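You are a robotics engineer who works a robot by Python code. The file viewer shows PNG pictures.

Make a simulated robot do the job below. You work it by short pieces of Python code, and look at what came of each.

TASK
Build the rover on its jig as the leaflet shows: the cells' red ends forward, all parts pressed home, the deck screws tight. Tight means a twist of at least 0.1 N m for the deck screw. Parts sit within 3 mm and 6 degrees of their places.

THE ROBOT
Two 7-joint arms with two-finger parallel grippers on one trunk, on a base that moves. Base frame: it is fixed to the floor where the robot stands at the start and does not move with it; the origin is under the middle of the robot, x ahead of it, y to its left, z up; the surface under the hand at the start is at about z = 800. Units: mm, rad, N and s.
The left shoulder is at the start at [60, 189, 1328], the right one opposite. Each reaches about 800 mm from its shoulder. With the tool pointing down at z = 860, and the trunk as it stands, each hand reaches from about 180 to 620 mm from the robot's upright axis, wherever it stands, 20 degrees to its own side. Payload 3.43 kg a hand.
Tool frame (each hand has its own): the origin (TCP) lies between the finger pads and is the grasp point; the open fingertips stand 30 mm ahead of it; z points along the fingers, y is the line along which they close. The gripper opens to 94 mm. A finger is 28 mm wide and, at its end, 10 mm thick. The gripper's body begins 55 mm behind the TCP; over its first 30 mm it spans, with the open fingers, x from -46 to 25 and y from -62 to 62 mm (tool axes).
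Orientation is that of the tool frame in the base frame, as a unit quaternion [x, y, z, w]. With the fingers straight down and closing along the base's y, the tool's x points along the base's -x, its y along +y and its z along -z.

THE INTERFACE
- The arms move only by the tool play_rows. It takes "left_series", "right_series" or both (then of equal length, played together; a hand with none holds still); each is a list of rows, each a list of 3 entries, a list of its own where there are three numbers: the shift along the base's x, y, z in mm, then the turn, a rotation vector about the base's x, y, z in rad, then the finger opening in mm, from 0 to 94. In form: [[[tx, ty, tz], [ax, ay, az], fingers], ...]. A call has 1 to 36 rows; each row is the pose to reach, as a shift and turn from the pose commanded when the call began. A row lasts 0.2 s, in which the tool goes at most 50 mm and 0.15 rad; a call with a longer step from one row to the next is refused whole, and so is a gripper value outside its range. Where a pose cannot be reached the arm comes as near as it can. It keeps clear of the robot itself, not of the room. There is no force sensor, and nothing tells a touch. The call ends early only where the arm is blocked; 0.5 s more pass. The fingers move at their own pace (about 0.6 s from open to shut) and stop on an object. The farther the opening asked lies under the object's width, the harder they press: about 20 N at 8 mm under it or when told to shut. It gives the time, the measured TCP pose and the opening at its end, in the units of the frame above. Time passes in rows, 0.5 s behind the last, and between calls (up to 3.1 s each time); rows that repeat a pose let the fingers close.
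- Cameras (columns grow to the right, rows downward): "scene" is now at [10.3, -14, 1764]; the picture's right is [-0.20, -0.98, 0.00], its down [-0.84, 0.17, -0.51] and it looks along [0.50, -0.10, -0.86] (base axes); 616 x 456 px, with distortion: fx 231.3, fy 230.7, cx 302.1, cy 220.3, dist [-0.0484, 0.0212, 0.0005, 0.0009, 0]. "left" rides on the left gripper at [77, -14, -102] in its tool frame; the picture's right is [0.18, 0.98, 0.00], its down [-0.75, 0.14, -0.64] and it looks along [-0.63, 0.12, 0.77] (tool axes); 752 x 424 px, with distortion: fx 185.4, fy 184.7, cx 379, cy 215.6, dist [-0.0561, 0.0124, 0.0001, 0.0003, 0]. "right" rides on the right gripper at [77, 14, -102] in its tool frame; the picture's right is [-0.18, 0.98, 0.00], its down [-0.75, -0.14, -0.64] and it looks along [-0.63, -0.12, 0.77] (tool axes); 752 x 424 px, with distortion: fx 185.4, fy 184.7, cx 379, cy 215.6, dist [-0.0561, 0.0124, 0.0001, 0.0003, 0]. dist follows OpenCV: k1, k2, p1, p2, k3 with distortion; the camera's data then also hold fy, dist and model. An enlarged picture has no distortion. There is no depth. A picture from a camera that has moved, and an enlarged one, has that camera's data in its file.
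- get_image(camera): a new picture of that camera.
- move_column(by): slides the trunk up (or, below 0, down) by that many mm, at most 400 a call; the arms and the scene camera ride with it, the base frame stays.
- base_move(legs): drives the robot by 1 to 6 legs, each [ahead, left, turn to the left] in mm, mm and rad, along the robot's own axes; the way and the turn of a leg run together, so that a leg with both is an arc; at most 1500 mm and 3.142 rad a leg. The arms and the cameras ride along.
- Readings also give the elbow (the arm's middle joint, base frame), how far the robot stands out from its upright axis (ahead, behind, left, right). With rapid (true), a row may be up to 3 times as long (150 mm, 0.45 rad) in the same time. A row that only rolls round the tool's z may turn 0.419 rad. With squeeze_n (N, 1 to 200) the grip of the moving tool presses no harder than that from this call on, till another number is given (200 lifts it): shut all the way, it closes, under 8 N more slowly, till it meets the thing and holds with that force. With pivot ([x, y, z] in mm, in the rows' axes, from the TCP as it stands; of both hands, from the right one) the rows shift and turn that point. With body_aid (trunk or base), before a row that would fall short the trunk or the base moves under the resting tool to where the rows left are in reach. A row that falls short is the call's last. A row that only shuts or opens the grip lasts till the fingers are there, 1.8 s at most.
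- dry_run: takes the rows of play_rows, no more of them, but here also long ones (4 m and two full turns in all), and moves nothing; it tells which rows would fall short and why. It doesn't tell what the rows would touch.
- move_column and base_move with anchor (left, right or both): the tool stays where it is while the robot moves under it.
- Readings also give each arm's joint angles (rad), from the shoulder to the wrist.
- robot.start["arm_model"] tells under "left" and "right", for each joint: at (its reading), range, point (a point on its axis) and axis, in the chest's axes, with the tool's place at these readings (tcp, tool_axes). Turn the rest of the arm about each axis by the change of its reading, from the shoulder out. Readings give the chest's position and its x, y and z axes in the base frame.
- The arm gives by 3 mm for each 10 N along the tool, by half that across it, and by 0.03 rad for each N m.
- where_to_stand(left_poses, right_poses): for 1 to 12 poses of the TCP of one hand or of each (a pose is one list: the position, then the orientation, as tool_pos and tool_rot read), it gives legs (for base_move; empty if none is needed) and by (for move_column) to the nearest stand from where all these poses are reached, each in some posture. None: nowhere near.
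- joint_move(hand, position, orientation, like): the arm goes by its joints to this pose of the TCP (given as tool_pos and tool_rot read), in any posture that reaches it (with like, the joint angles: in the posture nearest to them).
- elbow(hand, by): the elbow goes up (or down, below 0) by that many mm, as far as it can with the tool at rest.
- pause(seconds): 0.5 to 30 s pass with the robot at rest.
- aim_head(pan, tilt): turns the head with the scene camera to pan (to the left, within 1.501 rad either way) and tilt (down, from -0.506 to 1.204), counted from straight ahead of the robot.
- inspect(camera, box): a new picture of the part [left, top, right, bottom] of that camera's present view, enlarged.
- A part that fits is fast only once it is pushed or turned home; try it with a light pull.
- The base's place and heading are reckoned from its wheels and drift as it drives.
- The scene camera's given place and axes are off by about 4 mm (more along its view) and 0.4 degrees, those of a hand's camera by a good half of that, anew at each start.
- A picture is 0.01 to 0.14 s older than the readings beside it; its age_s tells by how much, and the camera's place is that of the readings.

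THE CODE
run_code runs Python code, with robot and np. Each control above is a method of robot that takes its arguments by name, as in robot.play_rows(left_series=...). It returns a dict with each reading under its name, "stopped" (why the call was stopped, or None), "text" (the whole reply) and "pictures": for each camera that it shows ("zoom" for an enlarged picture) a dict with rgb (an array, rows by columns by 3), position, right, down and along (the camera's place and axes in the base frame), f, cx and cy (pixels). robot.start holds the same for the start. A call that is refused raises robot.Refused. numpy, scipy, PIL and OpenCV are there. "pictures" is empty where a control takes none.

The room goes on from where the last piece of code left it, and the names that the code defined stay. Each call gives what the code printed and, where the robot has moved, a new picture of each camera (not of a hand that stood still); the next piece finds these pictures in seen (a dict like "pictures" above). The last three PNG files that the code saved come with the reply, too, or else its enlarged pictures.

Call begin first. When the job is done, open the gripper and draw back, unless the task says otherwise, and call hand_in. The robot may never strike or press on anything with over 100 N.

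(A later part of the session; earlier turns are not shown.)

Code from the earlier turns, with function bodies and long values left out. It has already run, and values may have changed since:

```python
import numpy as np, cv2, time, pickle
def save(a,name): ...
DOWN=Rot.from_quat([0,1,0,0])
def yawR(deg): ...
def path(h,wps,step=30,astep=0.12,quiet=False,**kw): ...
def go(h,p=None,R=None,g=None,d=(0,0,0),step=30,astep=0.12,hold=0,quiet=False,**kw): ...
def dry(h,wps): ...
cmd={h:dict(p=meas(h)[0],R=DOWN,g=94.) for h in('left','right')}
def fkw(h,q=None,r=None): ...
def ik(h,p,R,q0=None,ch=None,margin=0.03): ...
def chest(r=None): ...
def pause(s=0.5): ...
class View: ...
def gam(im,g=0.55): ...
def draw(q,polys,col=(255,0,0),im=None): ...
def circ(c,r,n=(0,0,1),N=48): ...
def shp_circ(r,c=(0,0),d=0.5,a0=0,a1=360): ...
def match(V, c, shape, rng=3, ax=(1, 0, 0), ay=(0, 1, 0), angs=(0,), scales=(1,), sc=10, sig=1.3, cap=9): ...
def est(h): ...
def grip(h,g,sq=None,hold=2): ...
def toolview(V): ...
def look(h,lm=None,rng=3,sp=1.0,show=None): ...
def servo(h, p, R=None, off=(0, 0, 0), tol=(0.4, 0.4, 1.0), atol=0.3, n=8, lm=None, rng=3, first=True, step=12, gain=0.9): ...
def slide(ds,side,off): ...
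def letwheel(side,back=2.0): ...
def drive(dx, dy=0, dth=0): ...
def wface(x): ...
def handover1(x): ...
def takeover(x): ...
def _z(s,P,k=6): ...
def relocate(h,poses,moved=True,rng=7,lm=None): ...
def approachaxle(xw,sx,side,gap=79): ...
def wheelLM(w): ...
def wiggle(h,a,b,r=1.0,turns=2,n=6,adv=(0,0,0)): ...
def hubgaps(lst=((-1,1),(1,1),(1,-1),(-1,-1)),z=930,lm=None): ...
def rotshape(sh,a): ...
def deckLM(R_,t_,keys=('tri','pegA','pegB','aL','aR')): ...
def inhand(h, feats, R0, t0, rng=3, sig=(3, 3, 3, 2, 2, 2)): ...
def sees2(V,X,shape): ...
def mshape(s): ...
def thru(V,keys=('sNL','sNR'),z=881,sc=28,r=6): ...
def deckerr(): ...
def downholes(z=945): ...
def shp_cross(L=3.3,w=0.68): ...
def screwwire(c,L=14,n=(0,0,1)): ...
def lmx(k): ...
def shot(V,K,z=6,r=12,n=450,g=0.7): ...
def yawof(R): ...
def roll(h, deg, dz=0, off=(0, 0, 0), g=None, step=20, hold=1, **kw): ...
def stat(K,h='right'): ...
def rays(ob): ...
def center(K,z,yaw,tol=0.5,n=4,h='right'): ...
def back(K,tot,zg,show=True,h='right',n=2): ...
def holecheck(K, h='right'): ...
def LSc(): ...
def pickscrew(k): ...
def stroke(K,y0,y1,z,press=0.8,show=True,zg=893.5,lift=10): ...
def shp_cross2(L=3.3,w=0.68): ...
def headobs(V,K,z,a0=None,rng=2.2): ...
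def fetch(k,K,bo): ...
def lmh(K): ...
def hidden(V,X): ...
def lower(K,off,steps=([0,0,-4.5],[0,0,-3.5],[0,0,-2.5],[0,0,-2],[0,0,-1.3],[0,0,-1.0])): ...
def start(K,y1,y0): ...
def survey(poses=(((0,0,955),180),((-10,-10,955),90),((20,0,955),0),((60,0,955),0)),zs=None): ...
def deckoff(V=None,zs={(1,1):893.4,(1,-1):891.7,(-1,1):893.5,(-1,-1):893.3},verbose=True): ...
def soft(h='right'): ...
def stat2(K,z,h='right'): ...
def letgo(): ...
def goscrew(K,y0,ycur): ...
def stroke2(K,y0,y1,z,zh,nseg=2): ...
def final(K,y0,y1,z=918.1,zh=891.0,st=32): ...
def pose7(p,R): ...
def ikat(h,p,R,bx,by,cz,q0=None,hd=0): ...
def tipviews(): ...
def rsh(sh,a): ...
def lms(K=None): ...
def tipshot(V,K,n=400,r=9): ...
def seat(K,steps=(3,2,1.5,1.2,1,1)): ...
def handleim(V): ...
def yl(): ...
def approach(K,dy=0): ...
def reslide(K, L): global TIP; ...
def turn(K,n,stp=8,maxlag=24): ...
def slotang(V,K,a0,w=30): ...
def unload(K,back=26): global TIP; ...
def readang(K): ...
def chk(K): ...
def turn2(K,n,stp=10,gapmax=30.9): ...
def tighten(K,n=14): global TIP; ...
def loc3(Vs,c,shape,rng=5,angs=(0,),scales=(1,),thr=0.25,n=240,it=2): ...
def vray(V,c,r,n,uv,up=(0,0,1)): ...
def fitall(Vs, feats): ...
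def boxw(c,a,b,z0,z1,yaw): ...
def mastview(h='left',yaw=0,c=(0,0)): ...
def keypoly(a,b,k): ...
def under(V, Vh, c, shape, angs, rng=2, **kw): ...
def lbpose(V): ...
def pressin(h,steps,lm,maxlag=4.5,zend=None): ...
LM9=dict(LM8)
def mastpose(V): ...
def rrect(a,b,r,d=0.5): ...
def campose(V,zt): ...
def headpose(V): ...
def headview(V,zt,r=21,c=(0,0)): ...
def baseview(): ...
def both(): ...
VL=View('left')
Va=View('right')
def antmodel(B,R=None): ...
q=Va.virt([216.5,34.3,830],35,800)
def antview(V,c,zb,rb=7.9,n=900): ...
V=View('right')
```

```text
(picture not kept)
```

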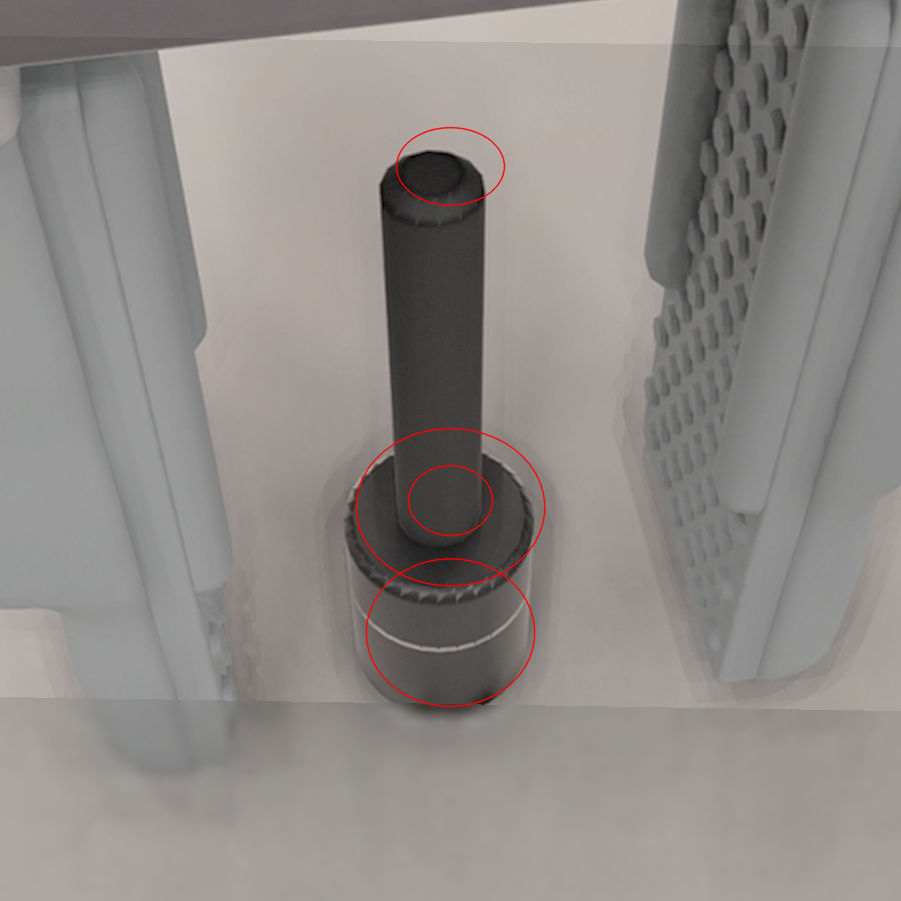

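```python
def antview(V,c,zb,rb=7.9,n=800):
    V.cover([V.p+V.R.apply([0,0,z]) for z in (-25,0,20,40)],6,40); U=toolview(V)
    q=U.virt([0,0,-10],34,n)
    B=np.array([c[0],c[1],-zb]); u=np.array([0,0,1.])
    return draw(q,[circ(B,rb),circ(B+19.5*u,rb),circ(B+20.3*u,3.5),circ(B+59.3*u,3.5)],im=gam(q,0.55))
go('right',d=[-0.7,1.0,-1.5],step=2,free=False)
print(soft('right'))
V=View('right'); print(V.p,V.gap); ZB=V.p[2]-799.5
i0=antview(V,(0,0),ZB)
go('right',d=[0,0,8],step=3,free=False)
pause(3)
V=View('right'); print(V.p,V.gap,ZB)
i1=antview(V,(0,0),ZB)
save(np.hstack([np.asarray(i0),np.asarray(i1)]),'a.png')
```

```text
right meas [216.61  30.87 835.56] err [-0.49 -1.13  0.06] roterr(deg) [ 0.29 -0.07 -0.31] gap 39.9 stopped None t 2646.6
(15.3, 15.4)
[216.6   30.77 836.04] 15.4
right meas [215.73  32.99 844.16] err [-1.37  0.99  0.66] roterr(deg) [ 0.3   0.04 -0.31] gap 15.4 stopped None t 2651.6
[216.04  32.79 844.73] 15.4 36.54273200419516
at 2655 s; pictures: scene, right, n.png, a.png
```

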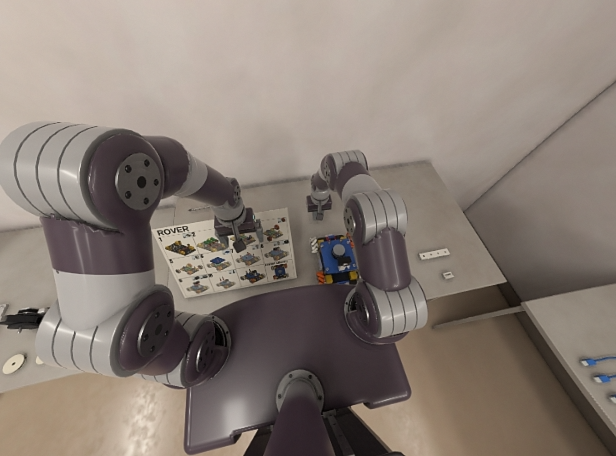

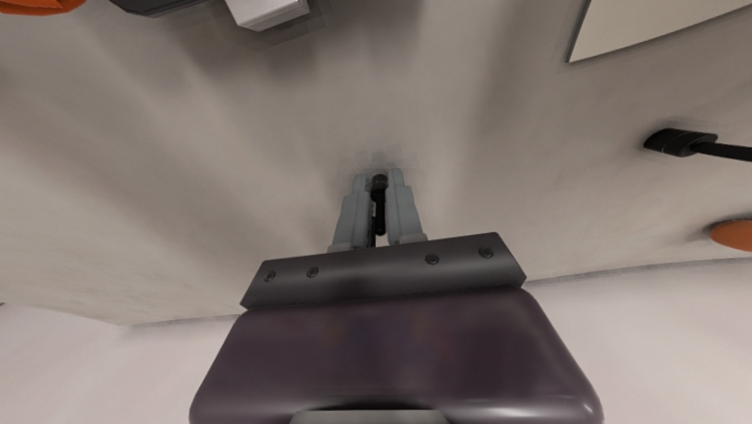

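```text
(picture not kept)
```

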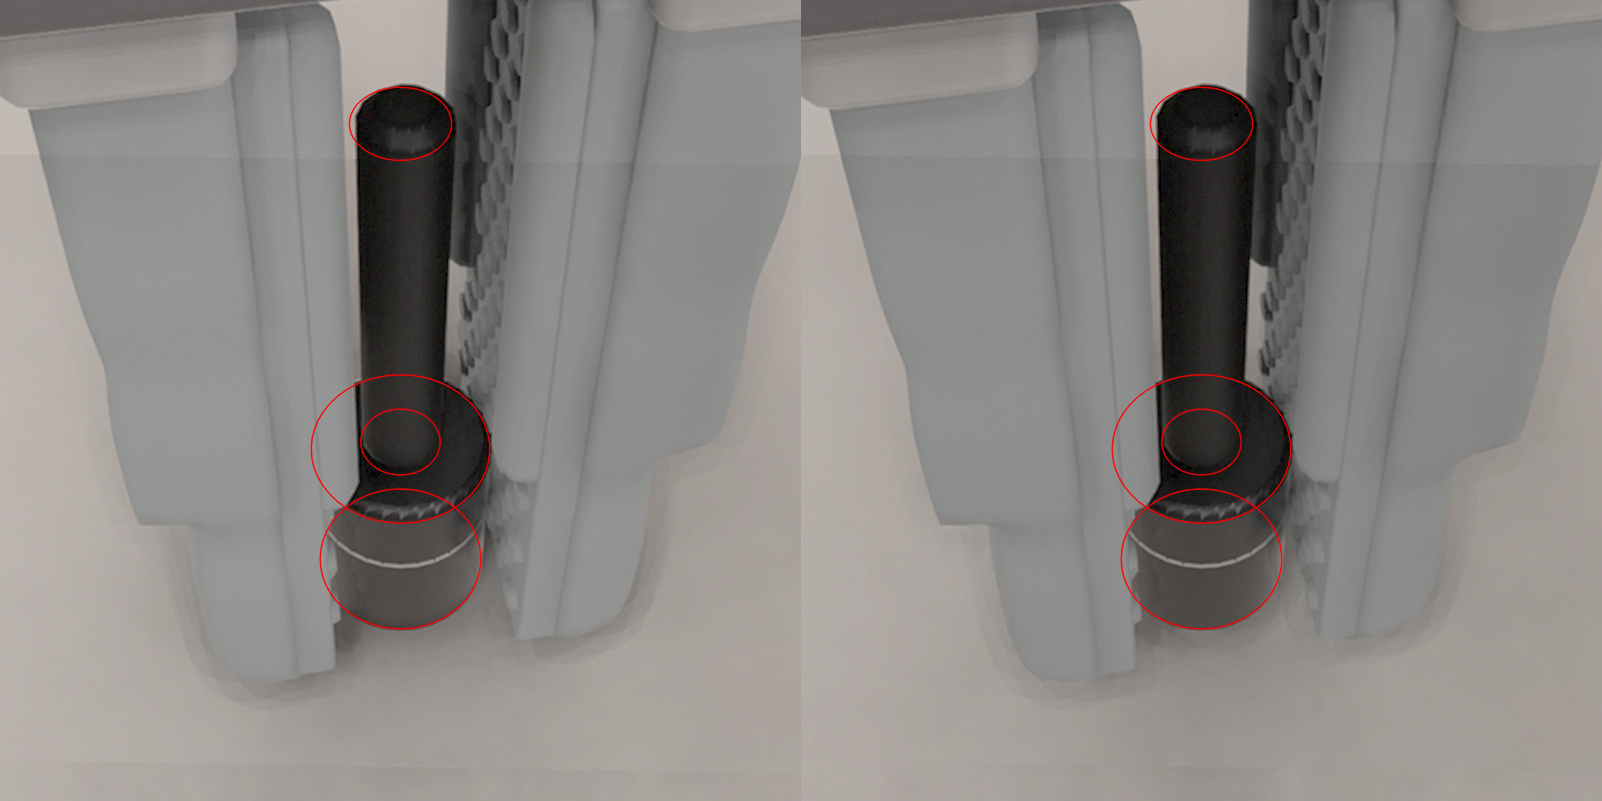

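```python
path('right',[dict(p=[216,30,952]),dict(p=[64,-22,950])],step=14,free=False)
LMa={k:LM9[k] for k in ('aL','aR','S11','S1-1','S-11','S-1-1')}
V=look('right',lm=LMa,rng=4); print(V.p,V.gap,getattr(V,'loc',None))
V.cover([[52,-22,895]],6,70)
q=V.virt([52,-22,900],35,800)
B=V.p+V.R.apply([-0.2,-0.15,36.5])
save(draw(q,[circ(B,7.9),circ(LM9['aR'][0],3)],im=gam(q,0.6)),'a.png')
```

```text
right meas [ 64.02 -22.27 948.96] err [ 0.02 -0.27 -1.04] roterr(deg) [ 0.3   0.04 -0.31] gap 15.4 stopped None t 2659.5
[ 63.63 -21.71 950.83] 15.4 None
at 2660 s; pictures: scene, right, n.png, a.png
```

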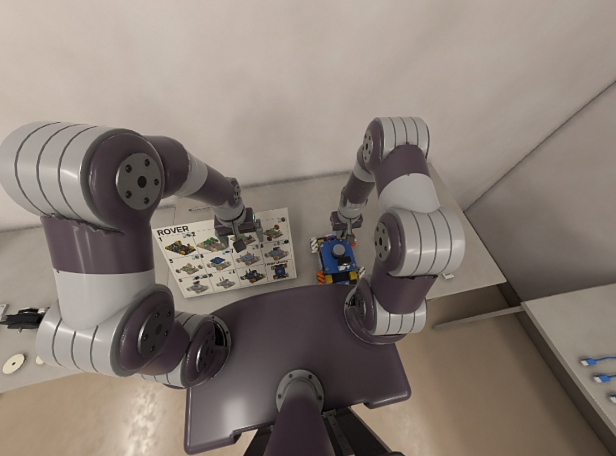

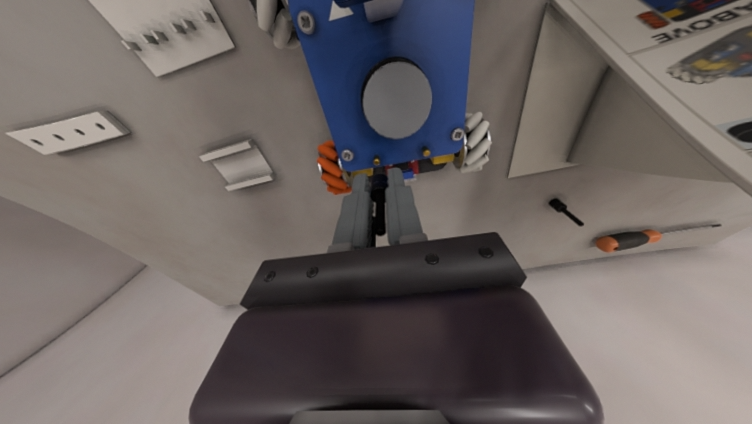

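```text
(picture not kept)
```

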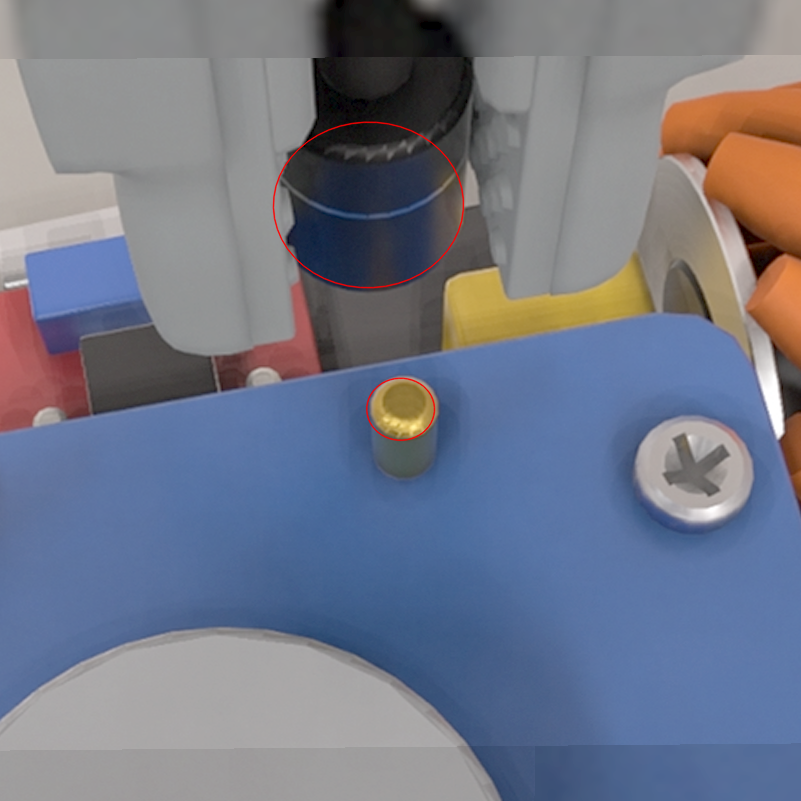

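```python
LMr={k:LM9[k] for k in ('aL','S11','S1-1','S-11','S-1-1')}
OFA=(0.1,-0.15,36.5)
PR=LM9['aR'][0]+np.array([0,-0.25,0.4])
V=servo('right',PR+[0,0,2.5],DOWN,off=OFA,lm=LMr,tol=(0.3,0.3,1.0))
def pinview(V,P,off):
    V.cover([P],6,70)
    q=V.virt(P,22,800)
    B=V.p+V.R.apply(off)
    a=draw(q,[circ(B,7.9),circ(P-[0,0,1.2],3),circ(np.array([P[0],P[1],886.9]),3)],im=gam(q,0.6))
    VL=View('left'); VL.cover([P],6,50)
    b=gam(VL.virt(P,22,800),0.6)
    save(np.hstack([np.asarray(a),np.asarray(b)]),'a.png')
pinview(V,PR,OFA)
```

```text
servo 5 err [ 0.21 -0.05 -0.21] rot [-0.18  0.12  0.1 ] tcp [ 52.53 -22.07 937.01] loc {'aL': 0.52, 'S11': 0.59, 'S1-1': 0.53, 'S-1-1': 0.48} gap 15.4
at 2667 s; pictures: scene, right, n.png, a.png
```

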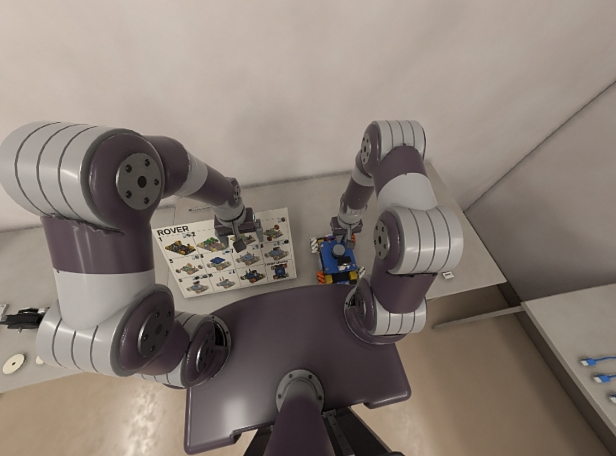

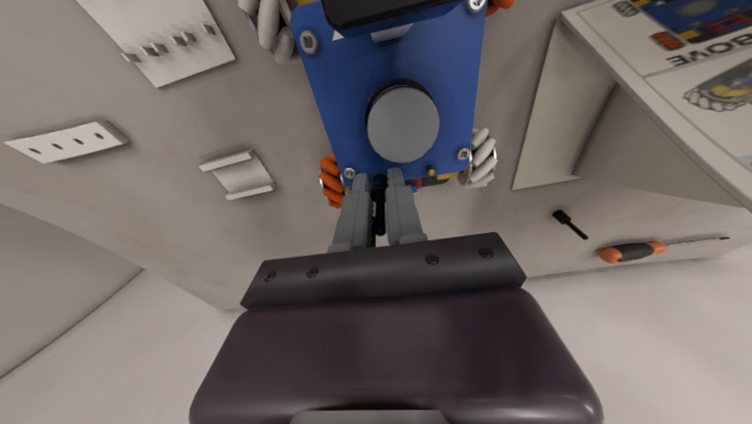

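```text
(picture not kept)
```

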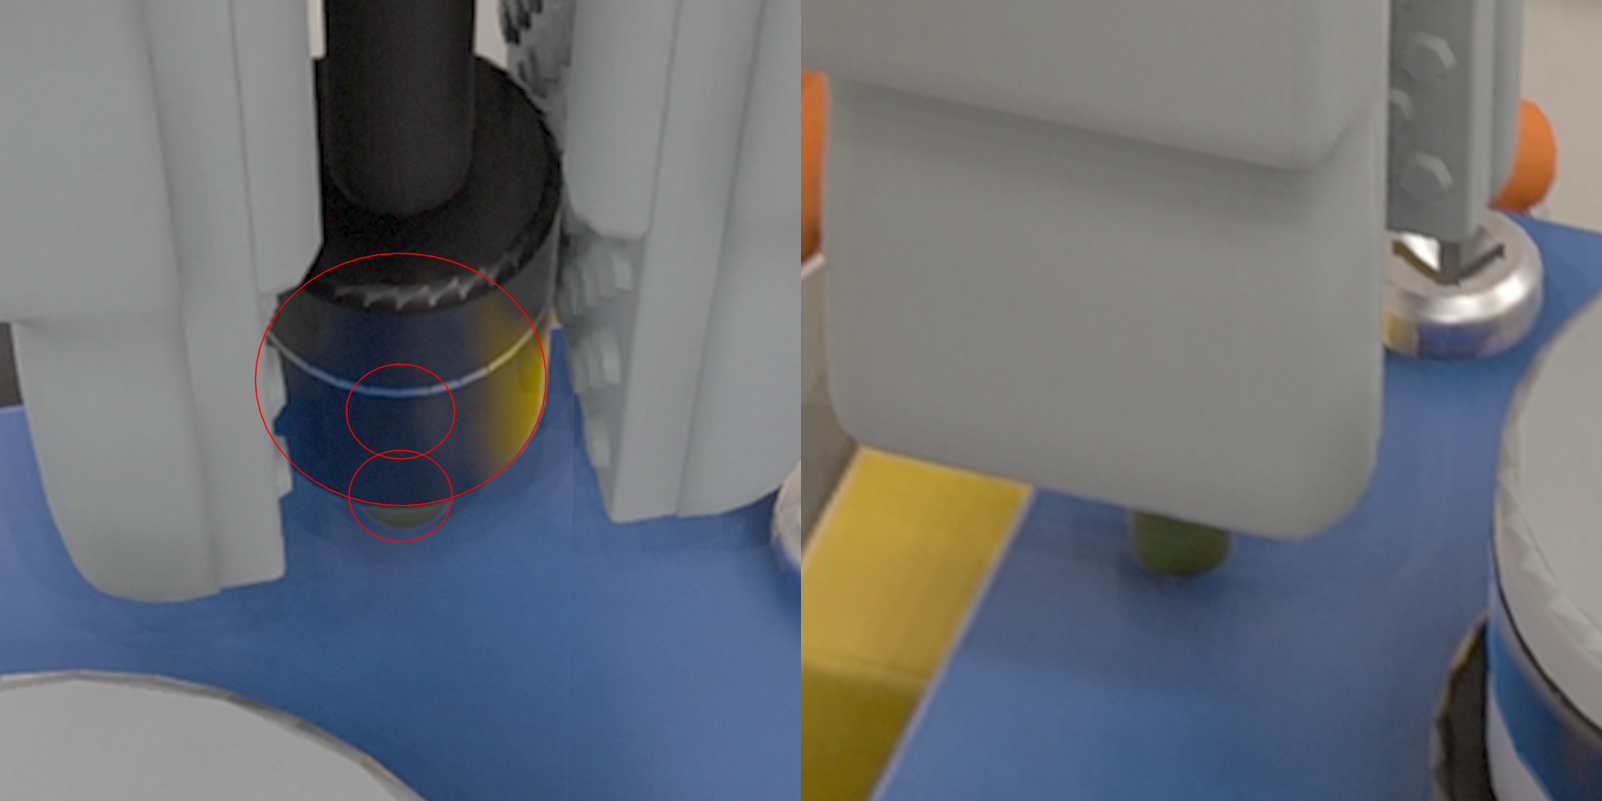

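```python
V=pressin('right',(2,1.5,1.5,1.5),LMr,maxlag=2.0)
pinview(V,PR,OFA)
```

```text
cmd [ 52.53 -22.07 935.01] at [ 52.57 -21.44 935.03] lag 0.0 side [ 0.04  0.63 -0.  ] rot [ 0.01 -0.07  0.04] gap 15.4
  cmd [ 52.53 -22.07 933.51] at [ 52.33 -22.66 933.23] lag -0.3 side [-0.2  -0.59 -0.  ] rot [ 0.07 -0.12  0.05] gap 15.4
  cmd [ 52.53 -22.07 932.01] at [ 52.3  -22.82 931.78] lag -0.2 side [-0.22 -0.74 -0.  ] rot [ 0.07 -0.19  0.05] gap 15.4
  cmd [ 52.53 -22.07 930.51] at [ 52.52 -22.51 929.36] lag -1.2 side [-0.01 -0.43 -0.  ] rot [ 0.09 -0.14  0.06] gap 15.4
at 2672 s; pictures: scene, right, n.png, a.png
```

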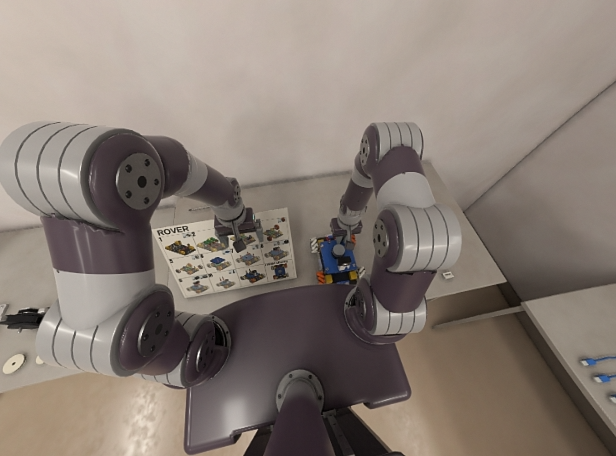

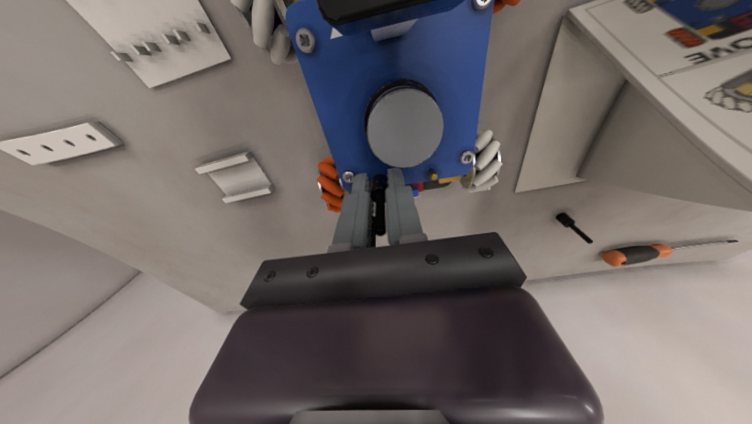

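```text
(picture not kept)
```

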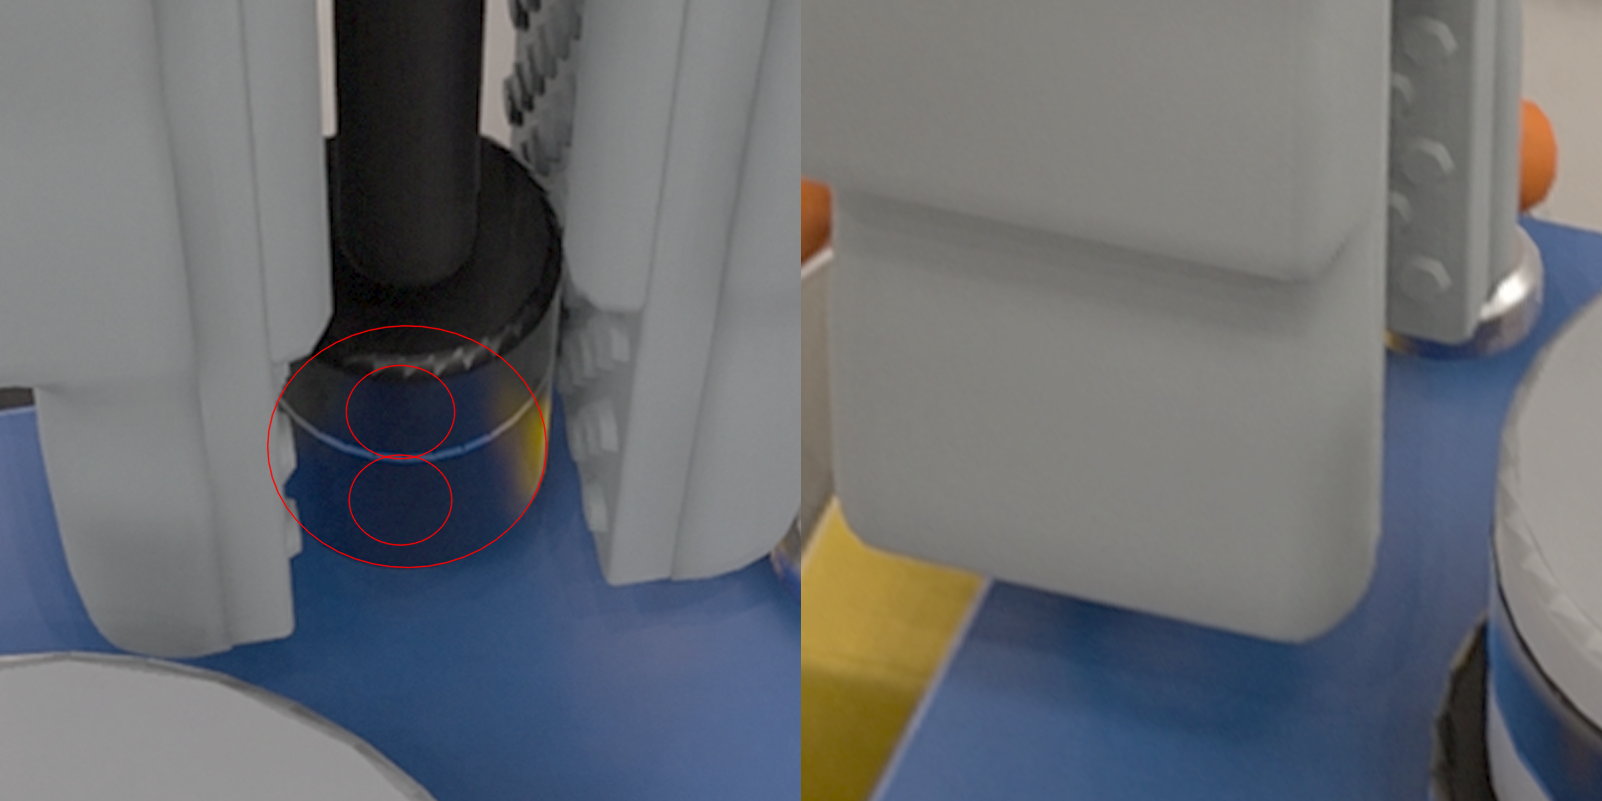

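```python
V=pressin('right',(2,2,2,1.5,1.5,1.5,1.5,1.5),LMr,maxlag=4.8)
pinview(V,PR,OFA)
```

```text
cmd [ 52.53 -22.07 928.51] at [ 52.49 -22.72 928.  ] lag -0.5 side [-0.03 -0.64 -0.  ] rot [ 0.04 -0.11  0.02] gap 15.4
  cmd [ 52.53 -22.07 926.51] at [ 52.39 -22.77 926.08] lag -0.4 side [-0.14 -0.7  -0.  ] rot [ 0.05 -0.12  0.06] gap 15.4
  cmd [ 52.53 -22.07 924.51] at [ 52.33 -22.78 924.73] lag 0.2 side [-0.2 -0.7 -0. ] rot [ 0.06 -0.12  0.04] gap 15.4
  cmd [ 52.53 -22.07 923.01] at [ 52.42 -22.4  924.61] lag 1.6 side [-0.1  -0.33 -0.  ] rot [ 0.02 -0.16  0.05] gap 15.4
  cmd [ 52.53 -22.07 921.51] at [ 52.47 -22.38 924.61] lag 3.1 side [-0.05 -0.3  -0.  ] rot [ 0.   -0.09  0.06] gap 15.4
  cmd [ 52.53 -22.07 920.01] at [ 52.48 -22.37 924.6 ] lag 4.6 side [-0.05 -0.29 -0.  ] rot [-0.01 -0.09  0.07] gap 15.4
  cmd [ 52.53 -22.07 918.51] at [ 52.41 -22.34 924.53] lag 6.0 side [-0.11 -0.27 -0.  ] rot [-0.02 -0.23  0.1 ] gap 15.4
at 2679 s; pictures: scene, right, n.png, a.png
```

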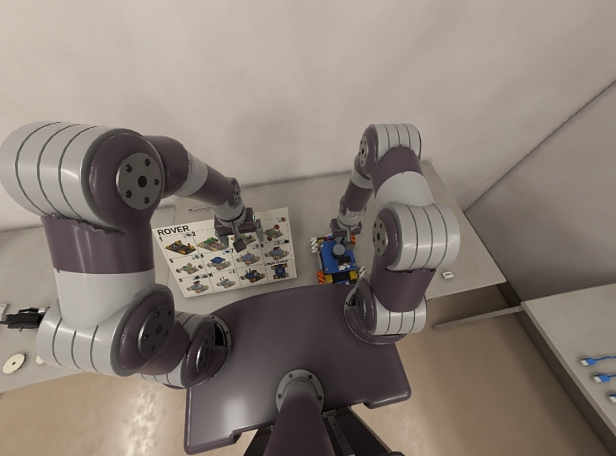

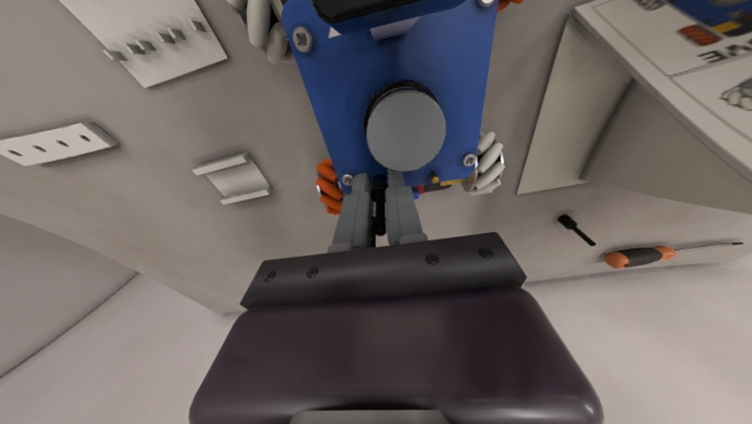

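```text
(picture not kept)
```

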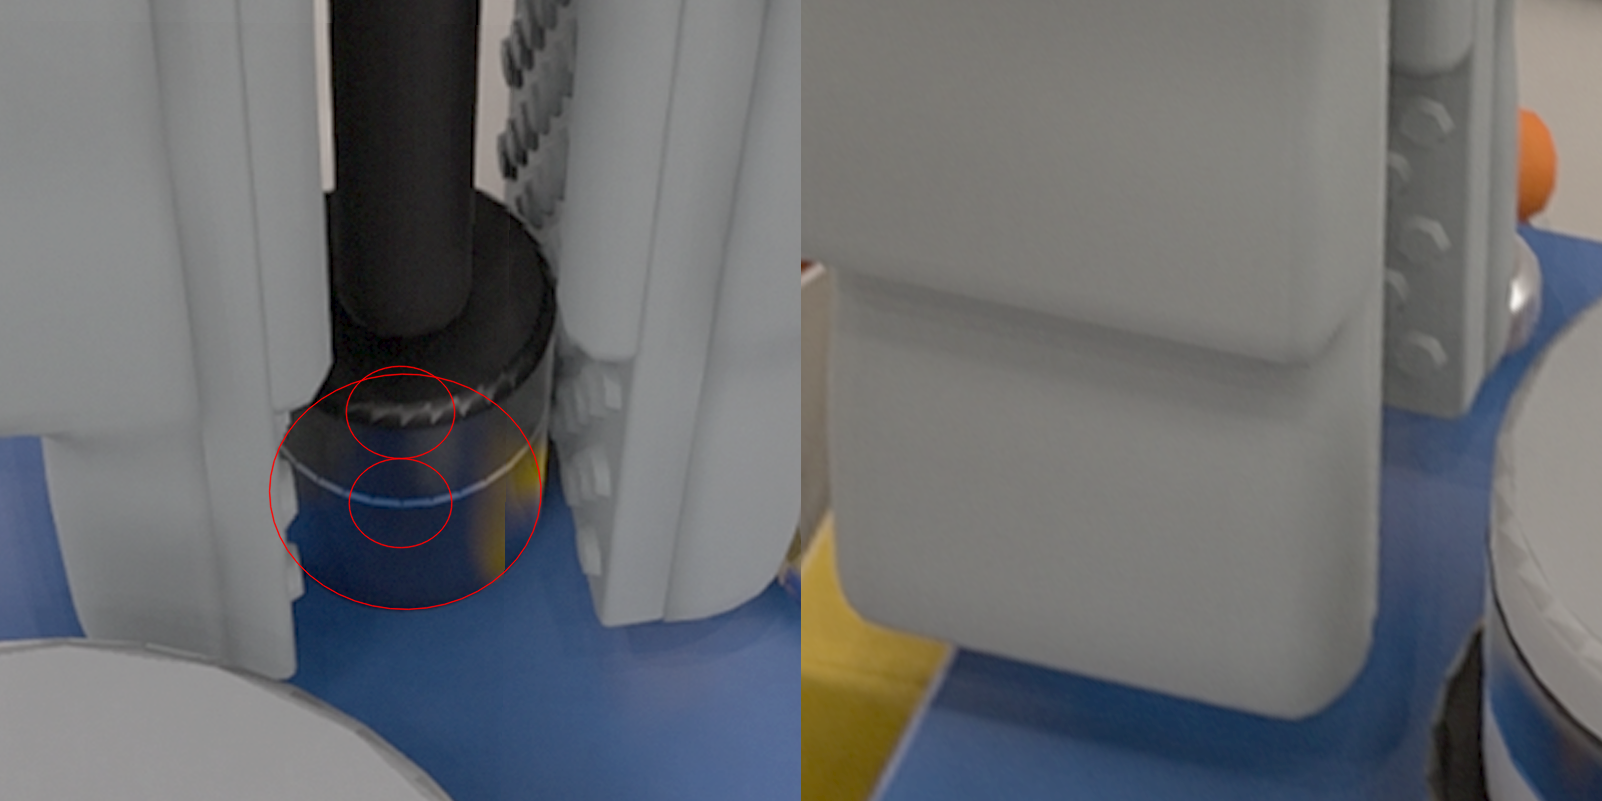

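```python
go('right',d=[0,-0.2,5.4],step=3,free=False,quiet=True)
grip('right',28)
go('right',d=[0,0,80],step=12,free=False)
VL=View('left'); VL.cover([[52,-22,900],[52,-22,935]],6,50)
save(gam(VL.virt([52,-22,912],40,900),0.6),'a.png')
print(dry('right',[dict(p=[200,60,1010]),dict(p=[250,150,980],R=yawR(75)),dict(p=[224,259,920]),dict(p=[224,259,836])]))
for p,R in (([250,150,980],yawR(75)),([224,259,920],yawR(75)),([224,259,836],yawR(75))):
    r=ik('right',p,R); print(r[0],r[1],r[2]); print(fkw('right',r[0]) if len(r)<4 else r[3])
```

```text
right gap 28.0
right meas [  50.93  -22.84 1003.76] err [-1.59 -0.56 -0.15] roterr(deg) [ 0.5  -0.39 -0.29] gap 28.0 stopped None t 2682.7
every row is in reach
{'stopped': None, 'text': 'every row is in reach', 'every row is in reach': '', 'pictures': {}}
[-0.24  0.92  0.35  1.06  0.    0.8  -1.03] 0.0009435176855040481 6.6578563510471755e-06
(array([250., 150., 980.]), Rotation.from_matrix(array([[-0.26, -0.97,  0.  ],
                            [-0.97,  0.26, -0.  ],
                            [-0.  , -0.  , -1.  ]])), array([[-237.66,   10.33, 1139.23],
       [-237.78,   10.37, 1239.23],
       [-115.99,   45.29, 1334.87],
       [  39.78,   89.87, 1347.94],
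       [ 122.77,  113.61, 1312.72],
       [ 249.97,  150.09, 1185.  ],
       [ 250.01,  150.05, 1115.  ]]))
[-0.46  1.16  0.28  0.91  0.    0.79 -0.82] 0.0013313615295783708 7.989617060635974e-06
(array([224., 259., 920.]), Rotation.from_matrix(array([[-0.26, -0.97,  0.  ],
                            [-0.97,  0.26,  0.  ],
                            [-0.  , -0.  , -1.  ]])), array([[-237.66,   10.33, 1139.23],
       [-237.78,   10.36, 1239.23],
       [-109.82,   79.34, 1302.99],
       [  32.85,  156.15, 1290.04],
       [ 108.56,  196.89, 1253.99],
       [ 223.96,  259.08, 1125.  ],
       [ 224.01,  259.05, 1055.  ]]))
[-0.46  1.45  0.19  0.75  0.    0.76 -0.82] 0.0020337770516610913 1.0774289183093591e-05
(array([224., 259., 836.]), Rotation.from_matrix(array([[-0.26, -0.97,  0.  ],
                            [-0.97,  0.26,  0.  ],
                            [-0.  , -0.  , -1.  ]])), array([[-237.66,   10.33, 1139.23],
       [-237.78,   10.36, 1239.23],
       [ -99.12,   85.1 , 1258.84],
       [  38.49,  159.18, 1214.14],
       [ 112.94,  199.24, 1174.86],
       [ 223.96,  259.08, 1041.  ],
       [ 224.  ,  259.05,  971.  ]]))
at 2683 s; pictures: scene, right, n.png, a.png
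```

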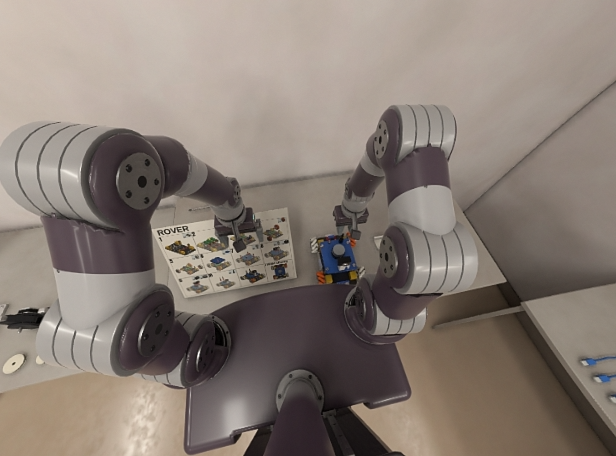

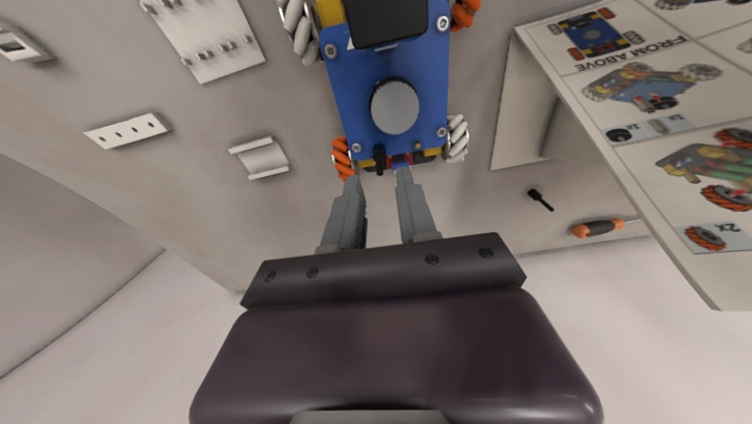

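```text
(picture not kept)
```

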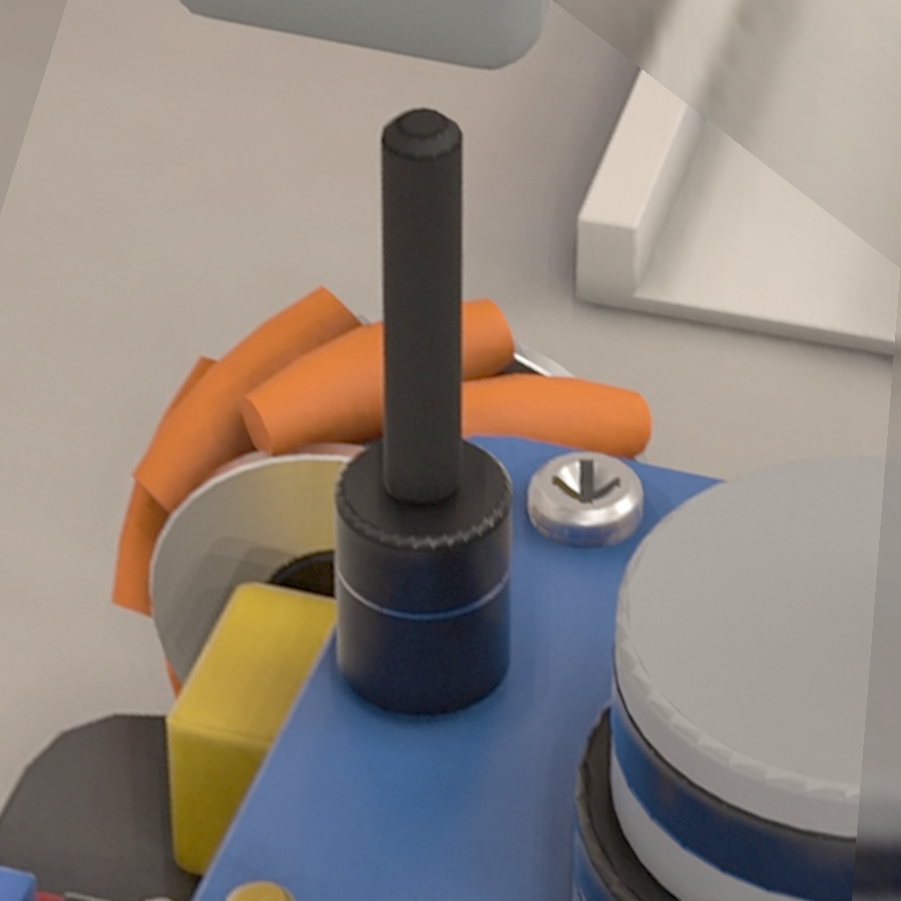

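```python
go('right',p=[170,-40,1020],R=DOWN,g=40,free=False)
go('left',p=[-40,430,1185],free=False)
drive(110,0,0)
print(chest()[0])
print(dry('right',[dict(p=[290,120,980],R=yawR(75)),dict(p=[250,255,930]),dict(p=[224,259,920]),dict(p=[224,259,836])]))
r=ik('right',[224,259,836],yawR(75)); print(r[0]); print(fkw('right',r[0])[2])
```

```text
right meas [ 172.36  -43.01 1020.66] err [ 2.36 -3.01  0.66] roterr(deg) [ 0.34 -0.03 -0.64] gap 40.1 stopped None t 2684.5
left meas [ -41.43  429.38 1186.46] err [-1.43 -0.62  1.46] roterr(deg) [0.13 0.1  0.15] gap 89.3 stopped None t 2686.6
drive None (array([-195.13,  198.8 ]), np.float64(0.03437823557415684)) [  68.61  428.72 1186.66] [ 283.5   -42.78 1018.66]
[-190.45  198.24 1242.86]
every row is in reach
{'stopped': None, 'text': 'every row is in reach', 'every row is in reach': '', 'pictures': {}}
[-0.58  1.05  0.58  1.12 -0.    0.39 -0.69]
[[-126.28   12.06 1143.25]
 [-126.22   12.12 1243.25]
 [ -13.72   91.38 1322.38]
 [ 114.15  181.49 1278.23]
 [ 167.12  218.83 1211.21]
 [ 223.96  259.07 1041.  ]
 [ 224.01  259.05  971.  ]]
at 2688 s; pictures: scene, right, left
```

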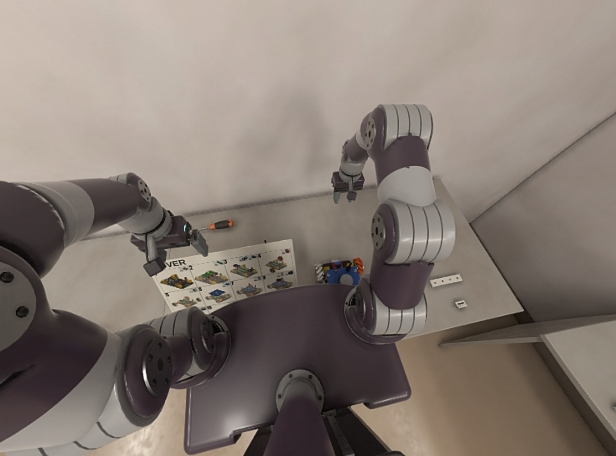

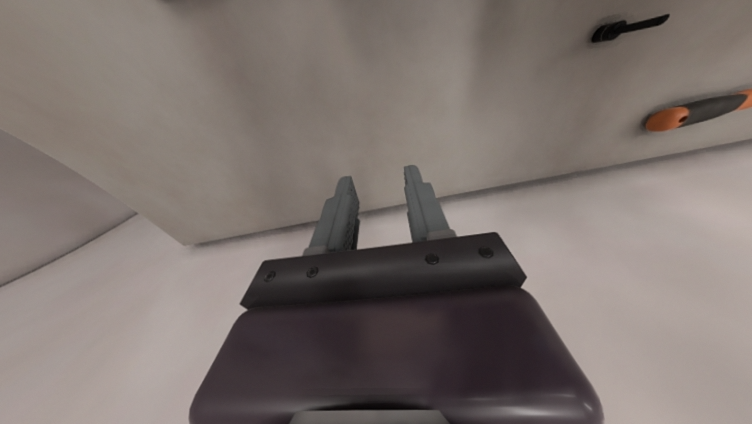

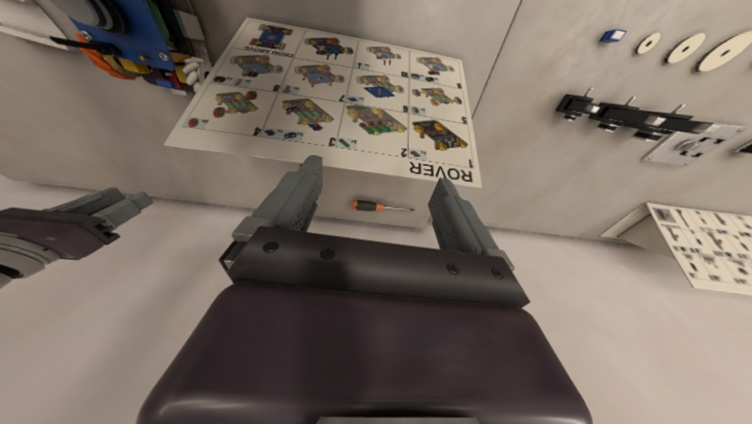

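```python
R2=yawR(80)
path('right',[dict(p=[290,100,980],R=R2),dict(p=[255,250,925]),dict(p=[224,259,915])],step=20,free=False)
Va=View('right'); Va.cover([[224,259,810],[224,259,855]],6,70)
def antmodel(B):
    up=np.array([0,0,1.])
    return [circ(B,7.9),circ(B+19.5*up,7.9),circ(B+20.3*up,3.5),circ(B+59.3*up,3.5)]
P,a,s_,sc,im=match(Va,[224,259,819],shp_circ(7.9),7); print(P,sc)
q=Va.virt([224,259,830],35,800)
save(draw(q,antmodel(np.array([P[0],P[1],799.5])),im=gam(q,0.6)),'a.png')
```

```text
right meas [223.78 258.93 916.66] err [-0.22 -0.07  1.66] roterr(deg) [ 0.16 -0.03 -0.05] gap 40.1 stopped None t 2694.0
[224.15 260.17 819.  ] 0.4012528359889984
at 2694 s; pictures: scene, right, n.png, a.png
```

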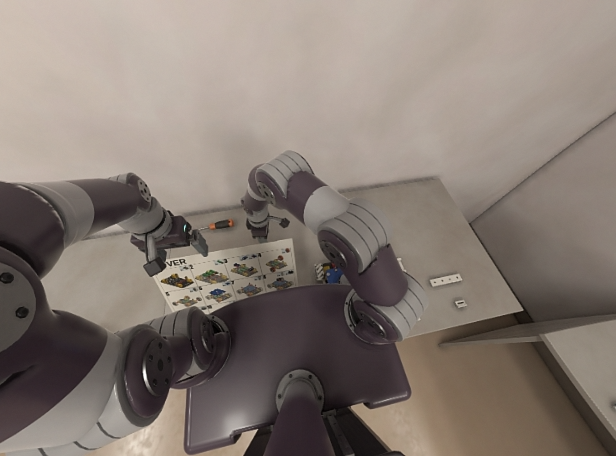

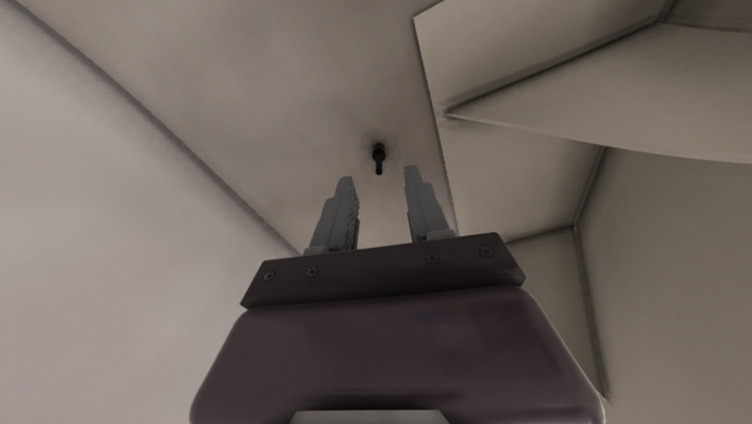

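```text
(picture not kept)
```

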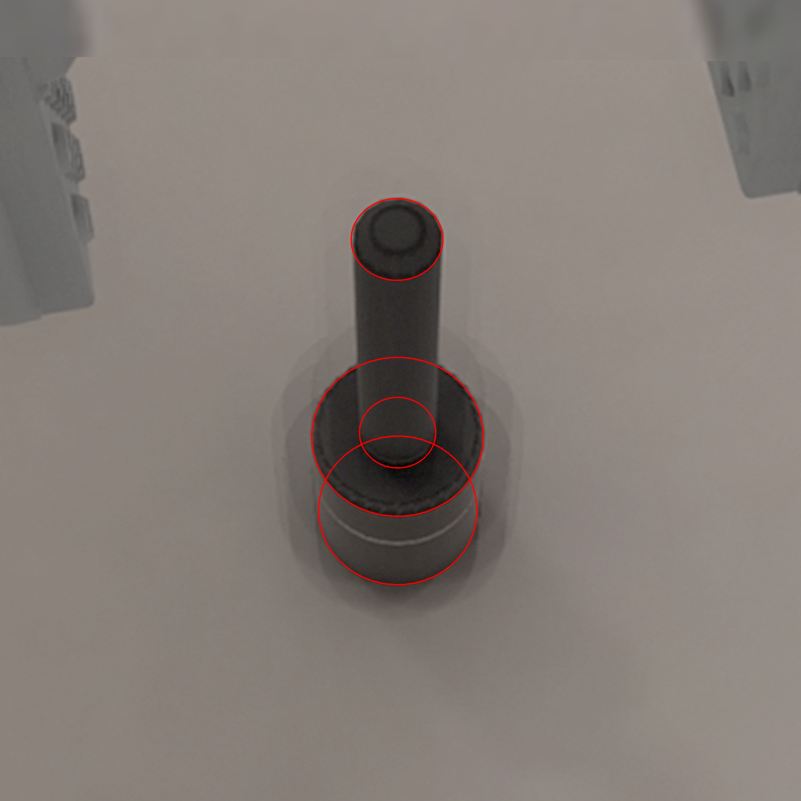

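```python
go('right',p=[224.2,260.2,875],step=12,free=False)
go('right',p=[224.2,260.2,836],step=10,free=False)
V=View('right'); print(V.p,V.gap)
im=antview(V,(0,0),V.p[2]-799.5)
U=toolview(V); P,a,s_,sc,_=match(U,[0,0,819-V.p[2]],shp_circ(7.9),3); print(P,sc)
save(im,'a.png')
```

```text
right meas [223.03 260.72 874.86] err [-1.17  0.52 -0.14] roterr(deg) [-0.   -0.   -0.05] gap 40.1 stopped None t 2695.6
right meas [221.5  261.24 836.66] err [-2.7   1.04  0.66] roterr(deg) [-0.   -0.   -0.05] gap 40.1 stopped None t 2696.8
[220.56 260.79 837.22] 40.1
[ -3.    -3.   -18.22] 0.04616089165210724
at 2697 s; pictures: scene, right, n.png, a.png
```

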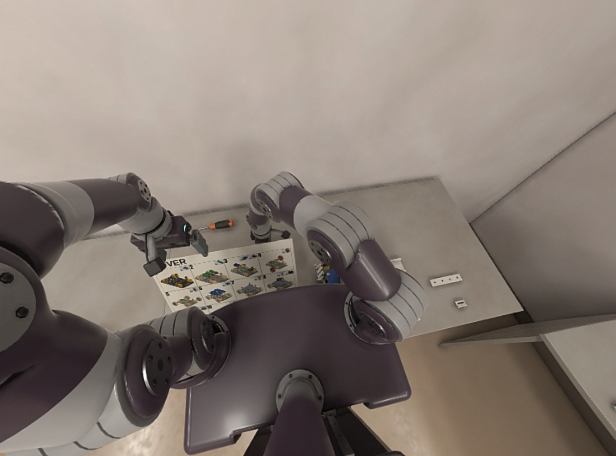

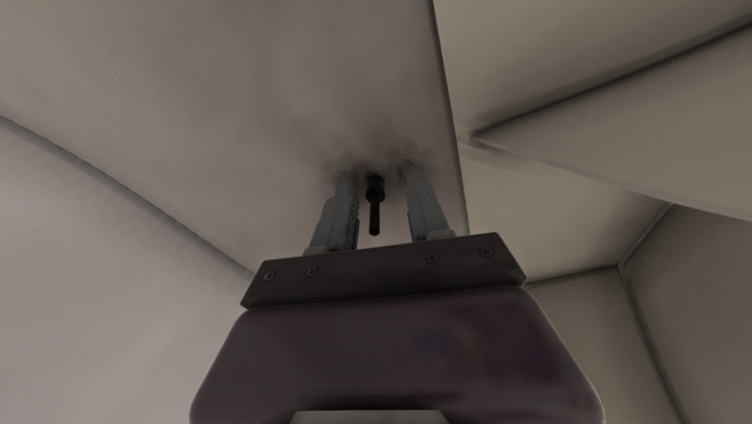

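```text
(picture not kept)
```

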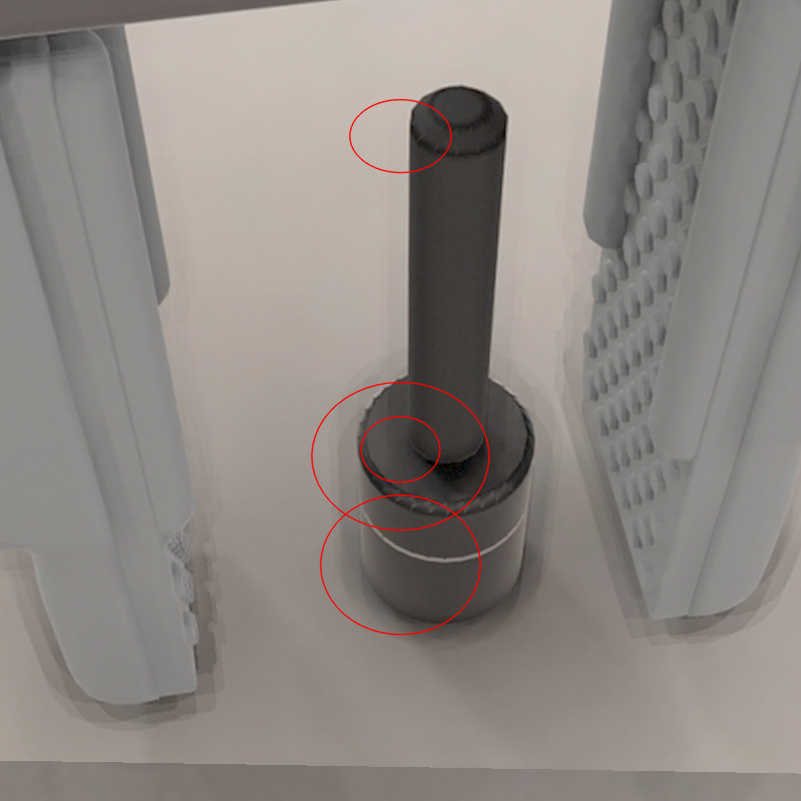

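```python
go('right',d=[4.2,0,-1],step=3,free=False)
V=View('right'); print(V.p,V.gap)
im=antview(V,(0,0),V.p[2]-799.5)
U=toolview(V); P,a,s_,sc,_=match(U,[0,0,819-V.p[2]],shp_circ(7.9),3); print(P,sc)
save(im,'a.png')
```

```text
right meas [226.31 261.78 835.66] err [-2.09  1.58  0.66] roterr(deg) [ 0.16 -0.03 -0.05] gap 40.1 stopped None t 2698.1
[225.81 261.63 835.97] 40.1
[ -1.2    1.11 -16.97] 0.46144601702690125
at 2699 s; pictures: scene, right, n.png, a.png
```

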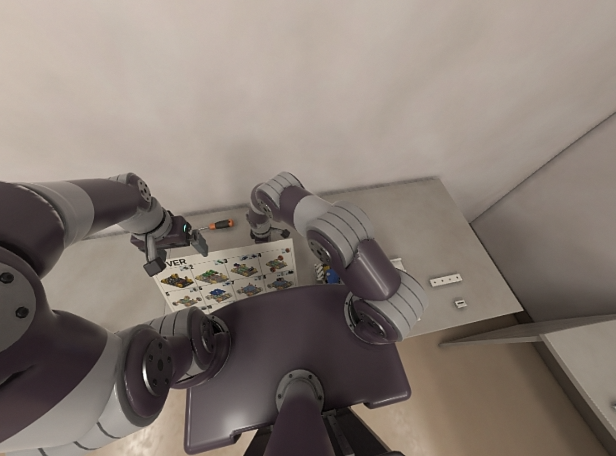

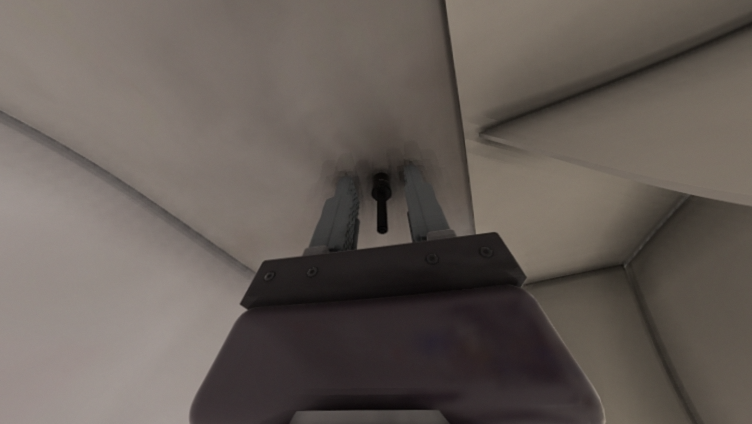

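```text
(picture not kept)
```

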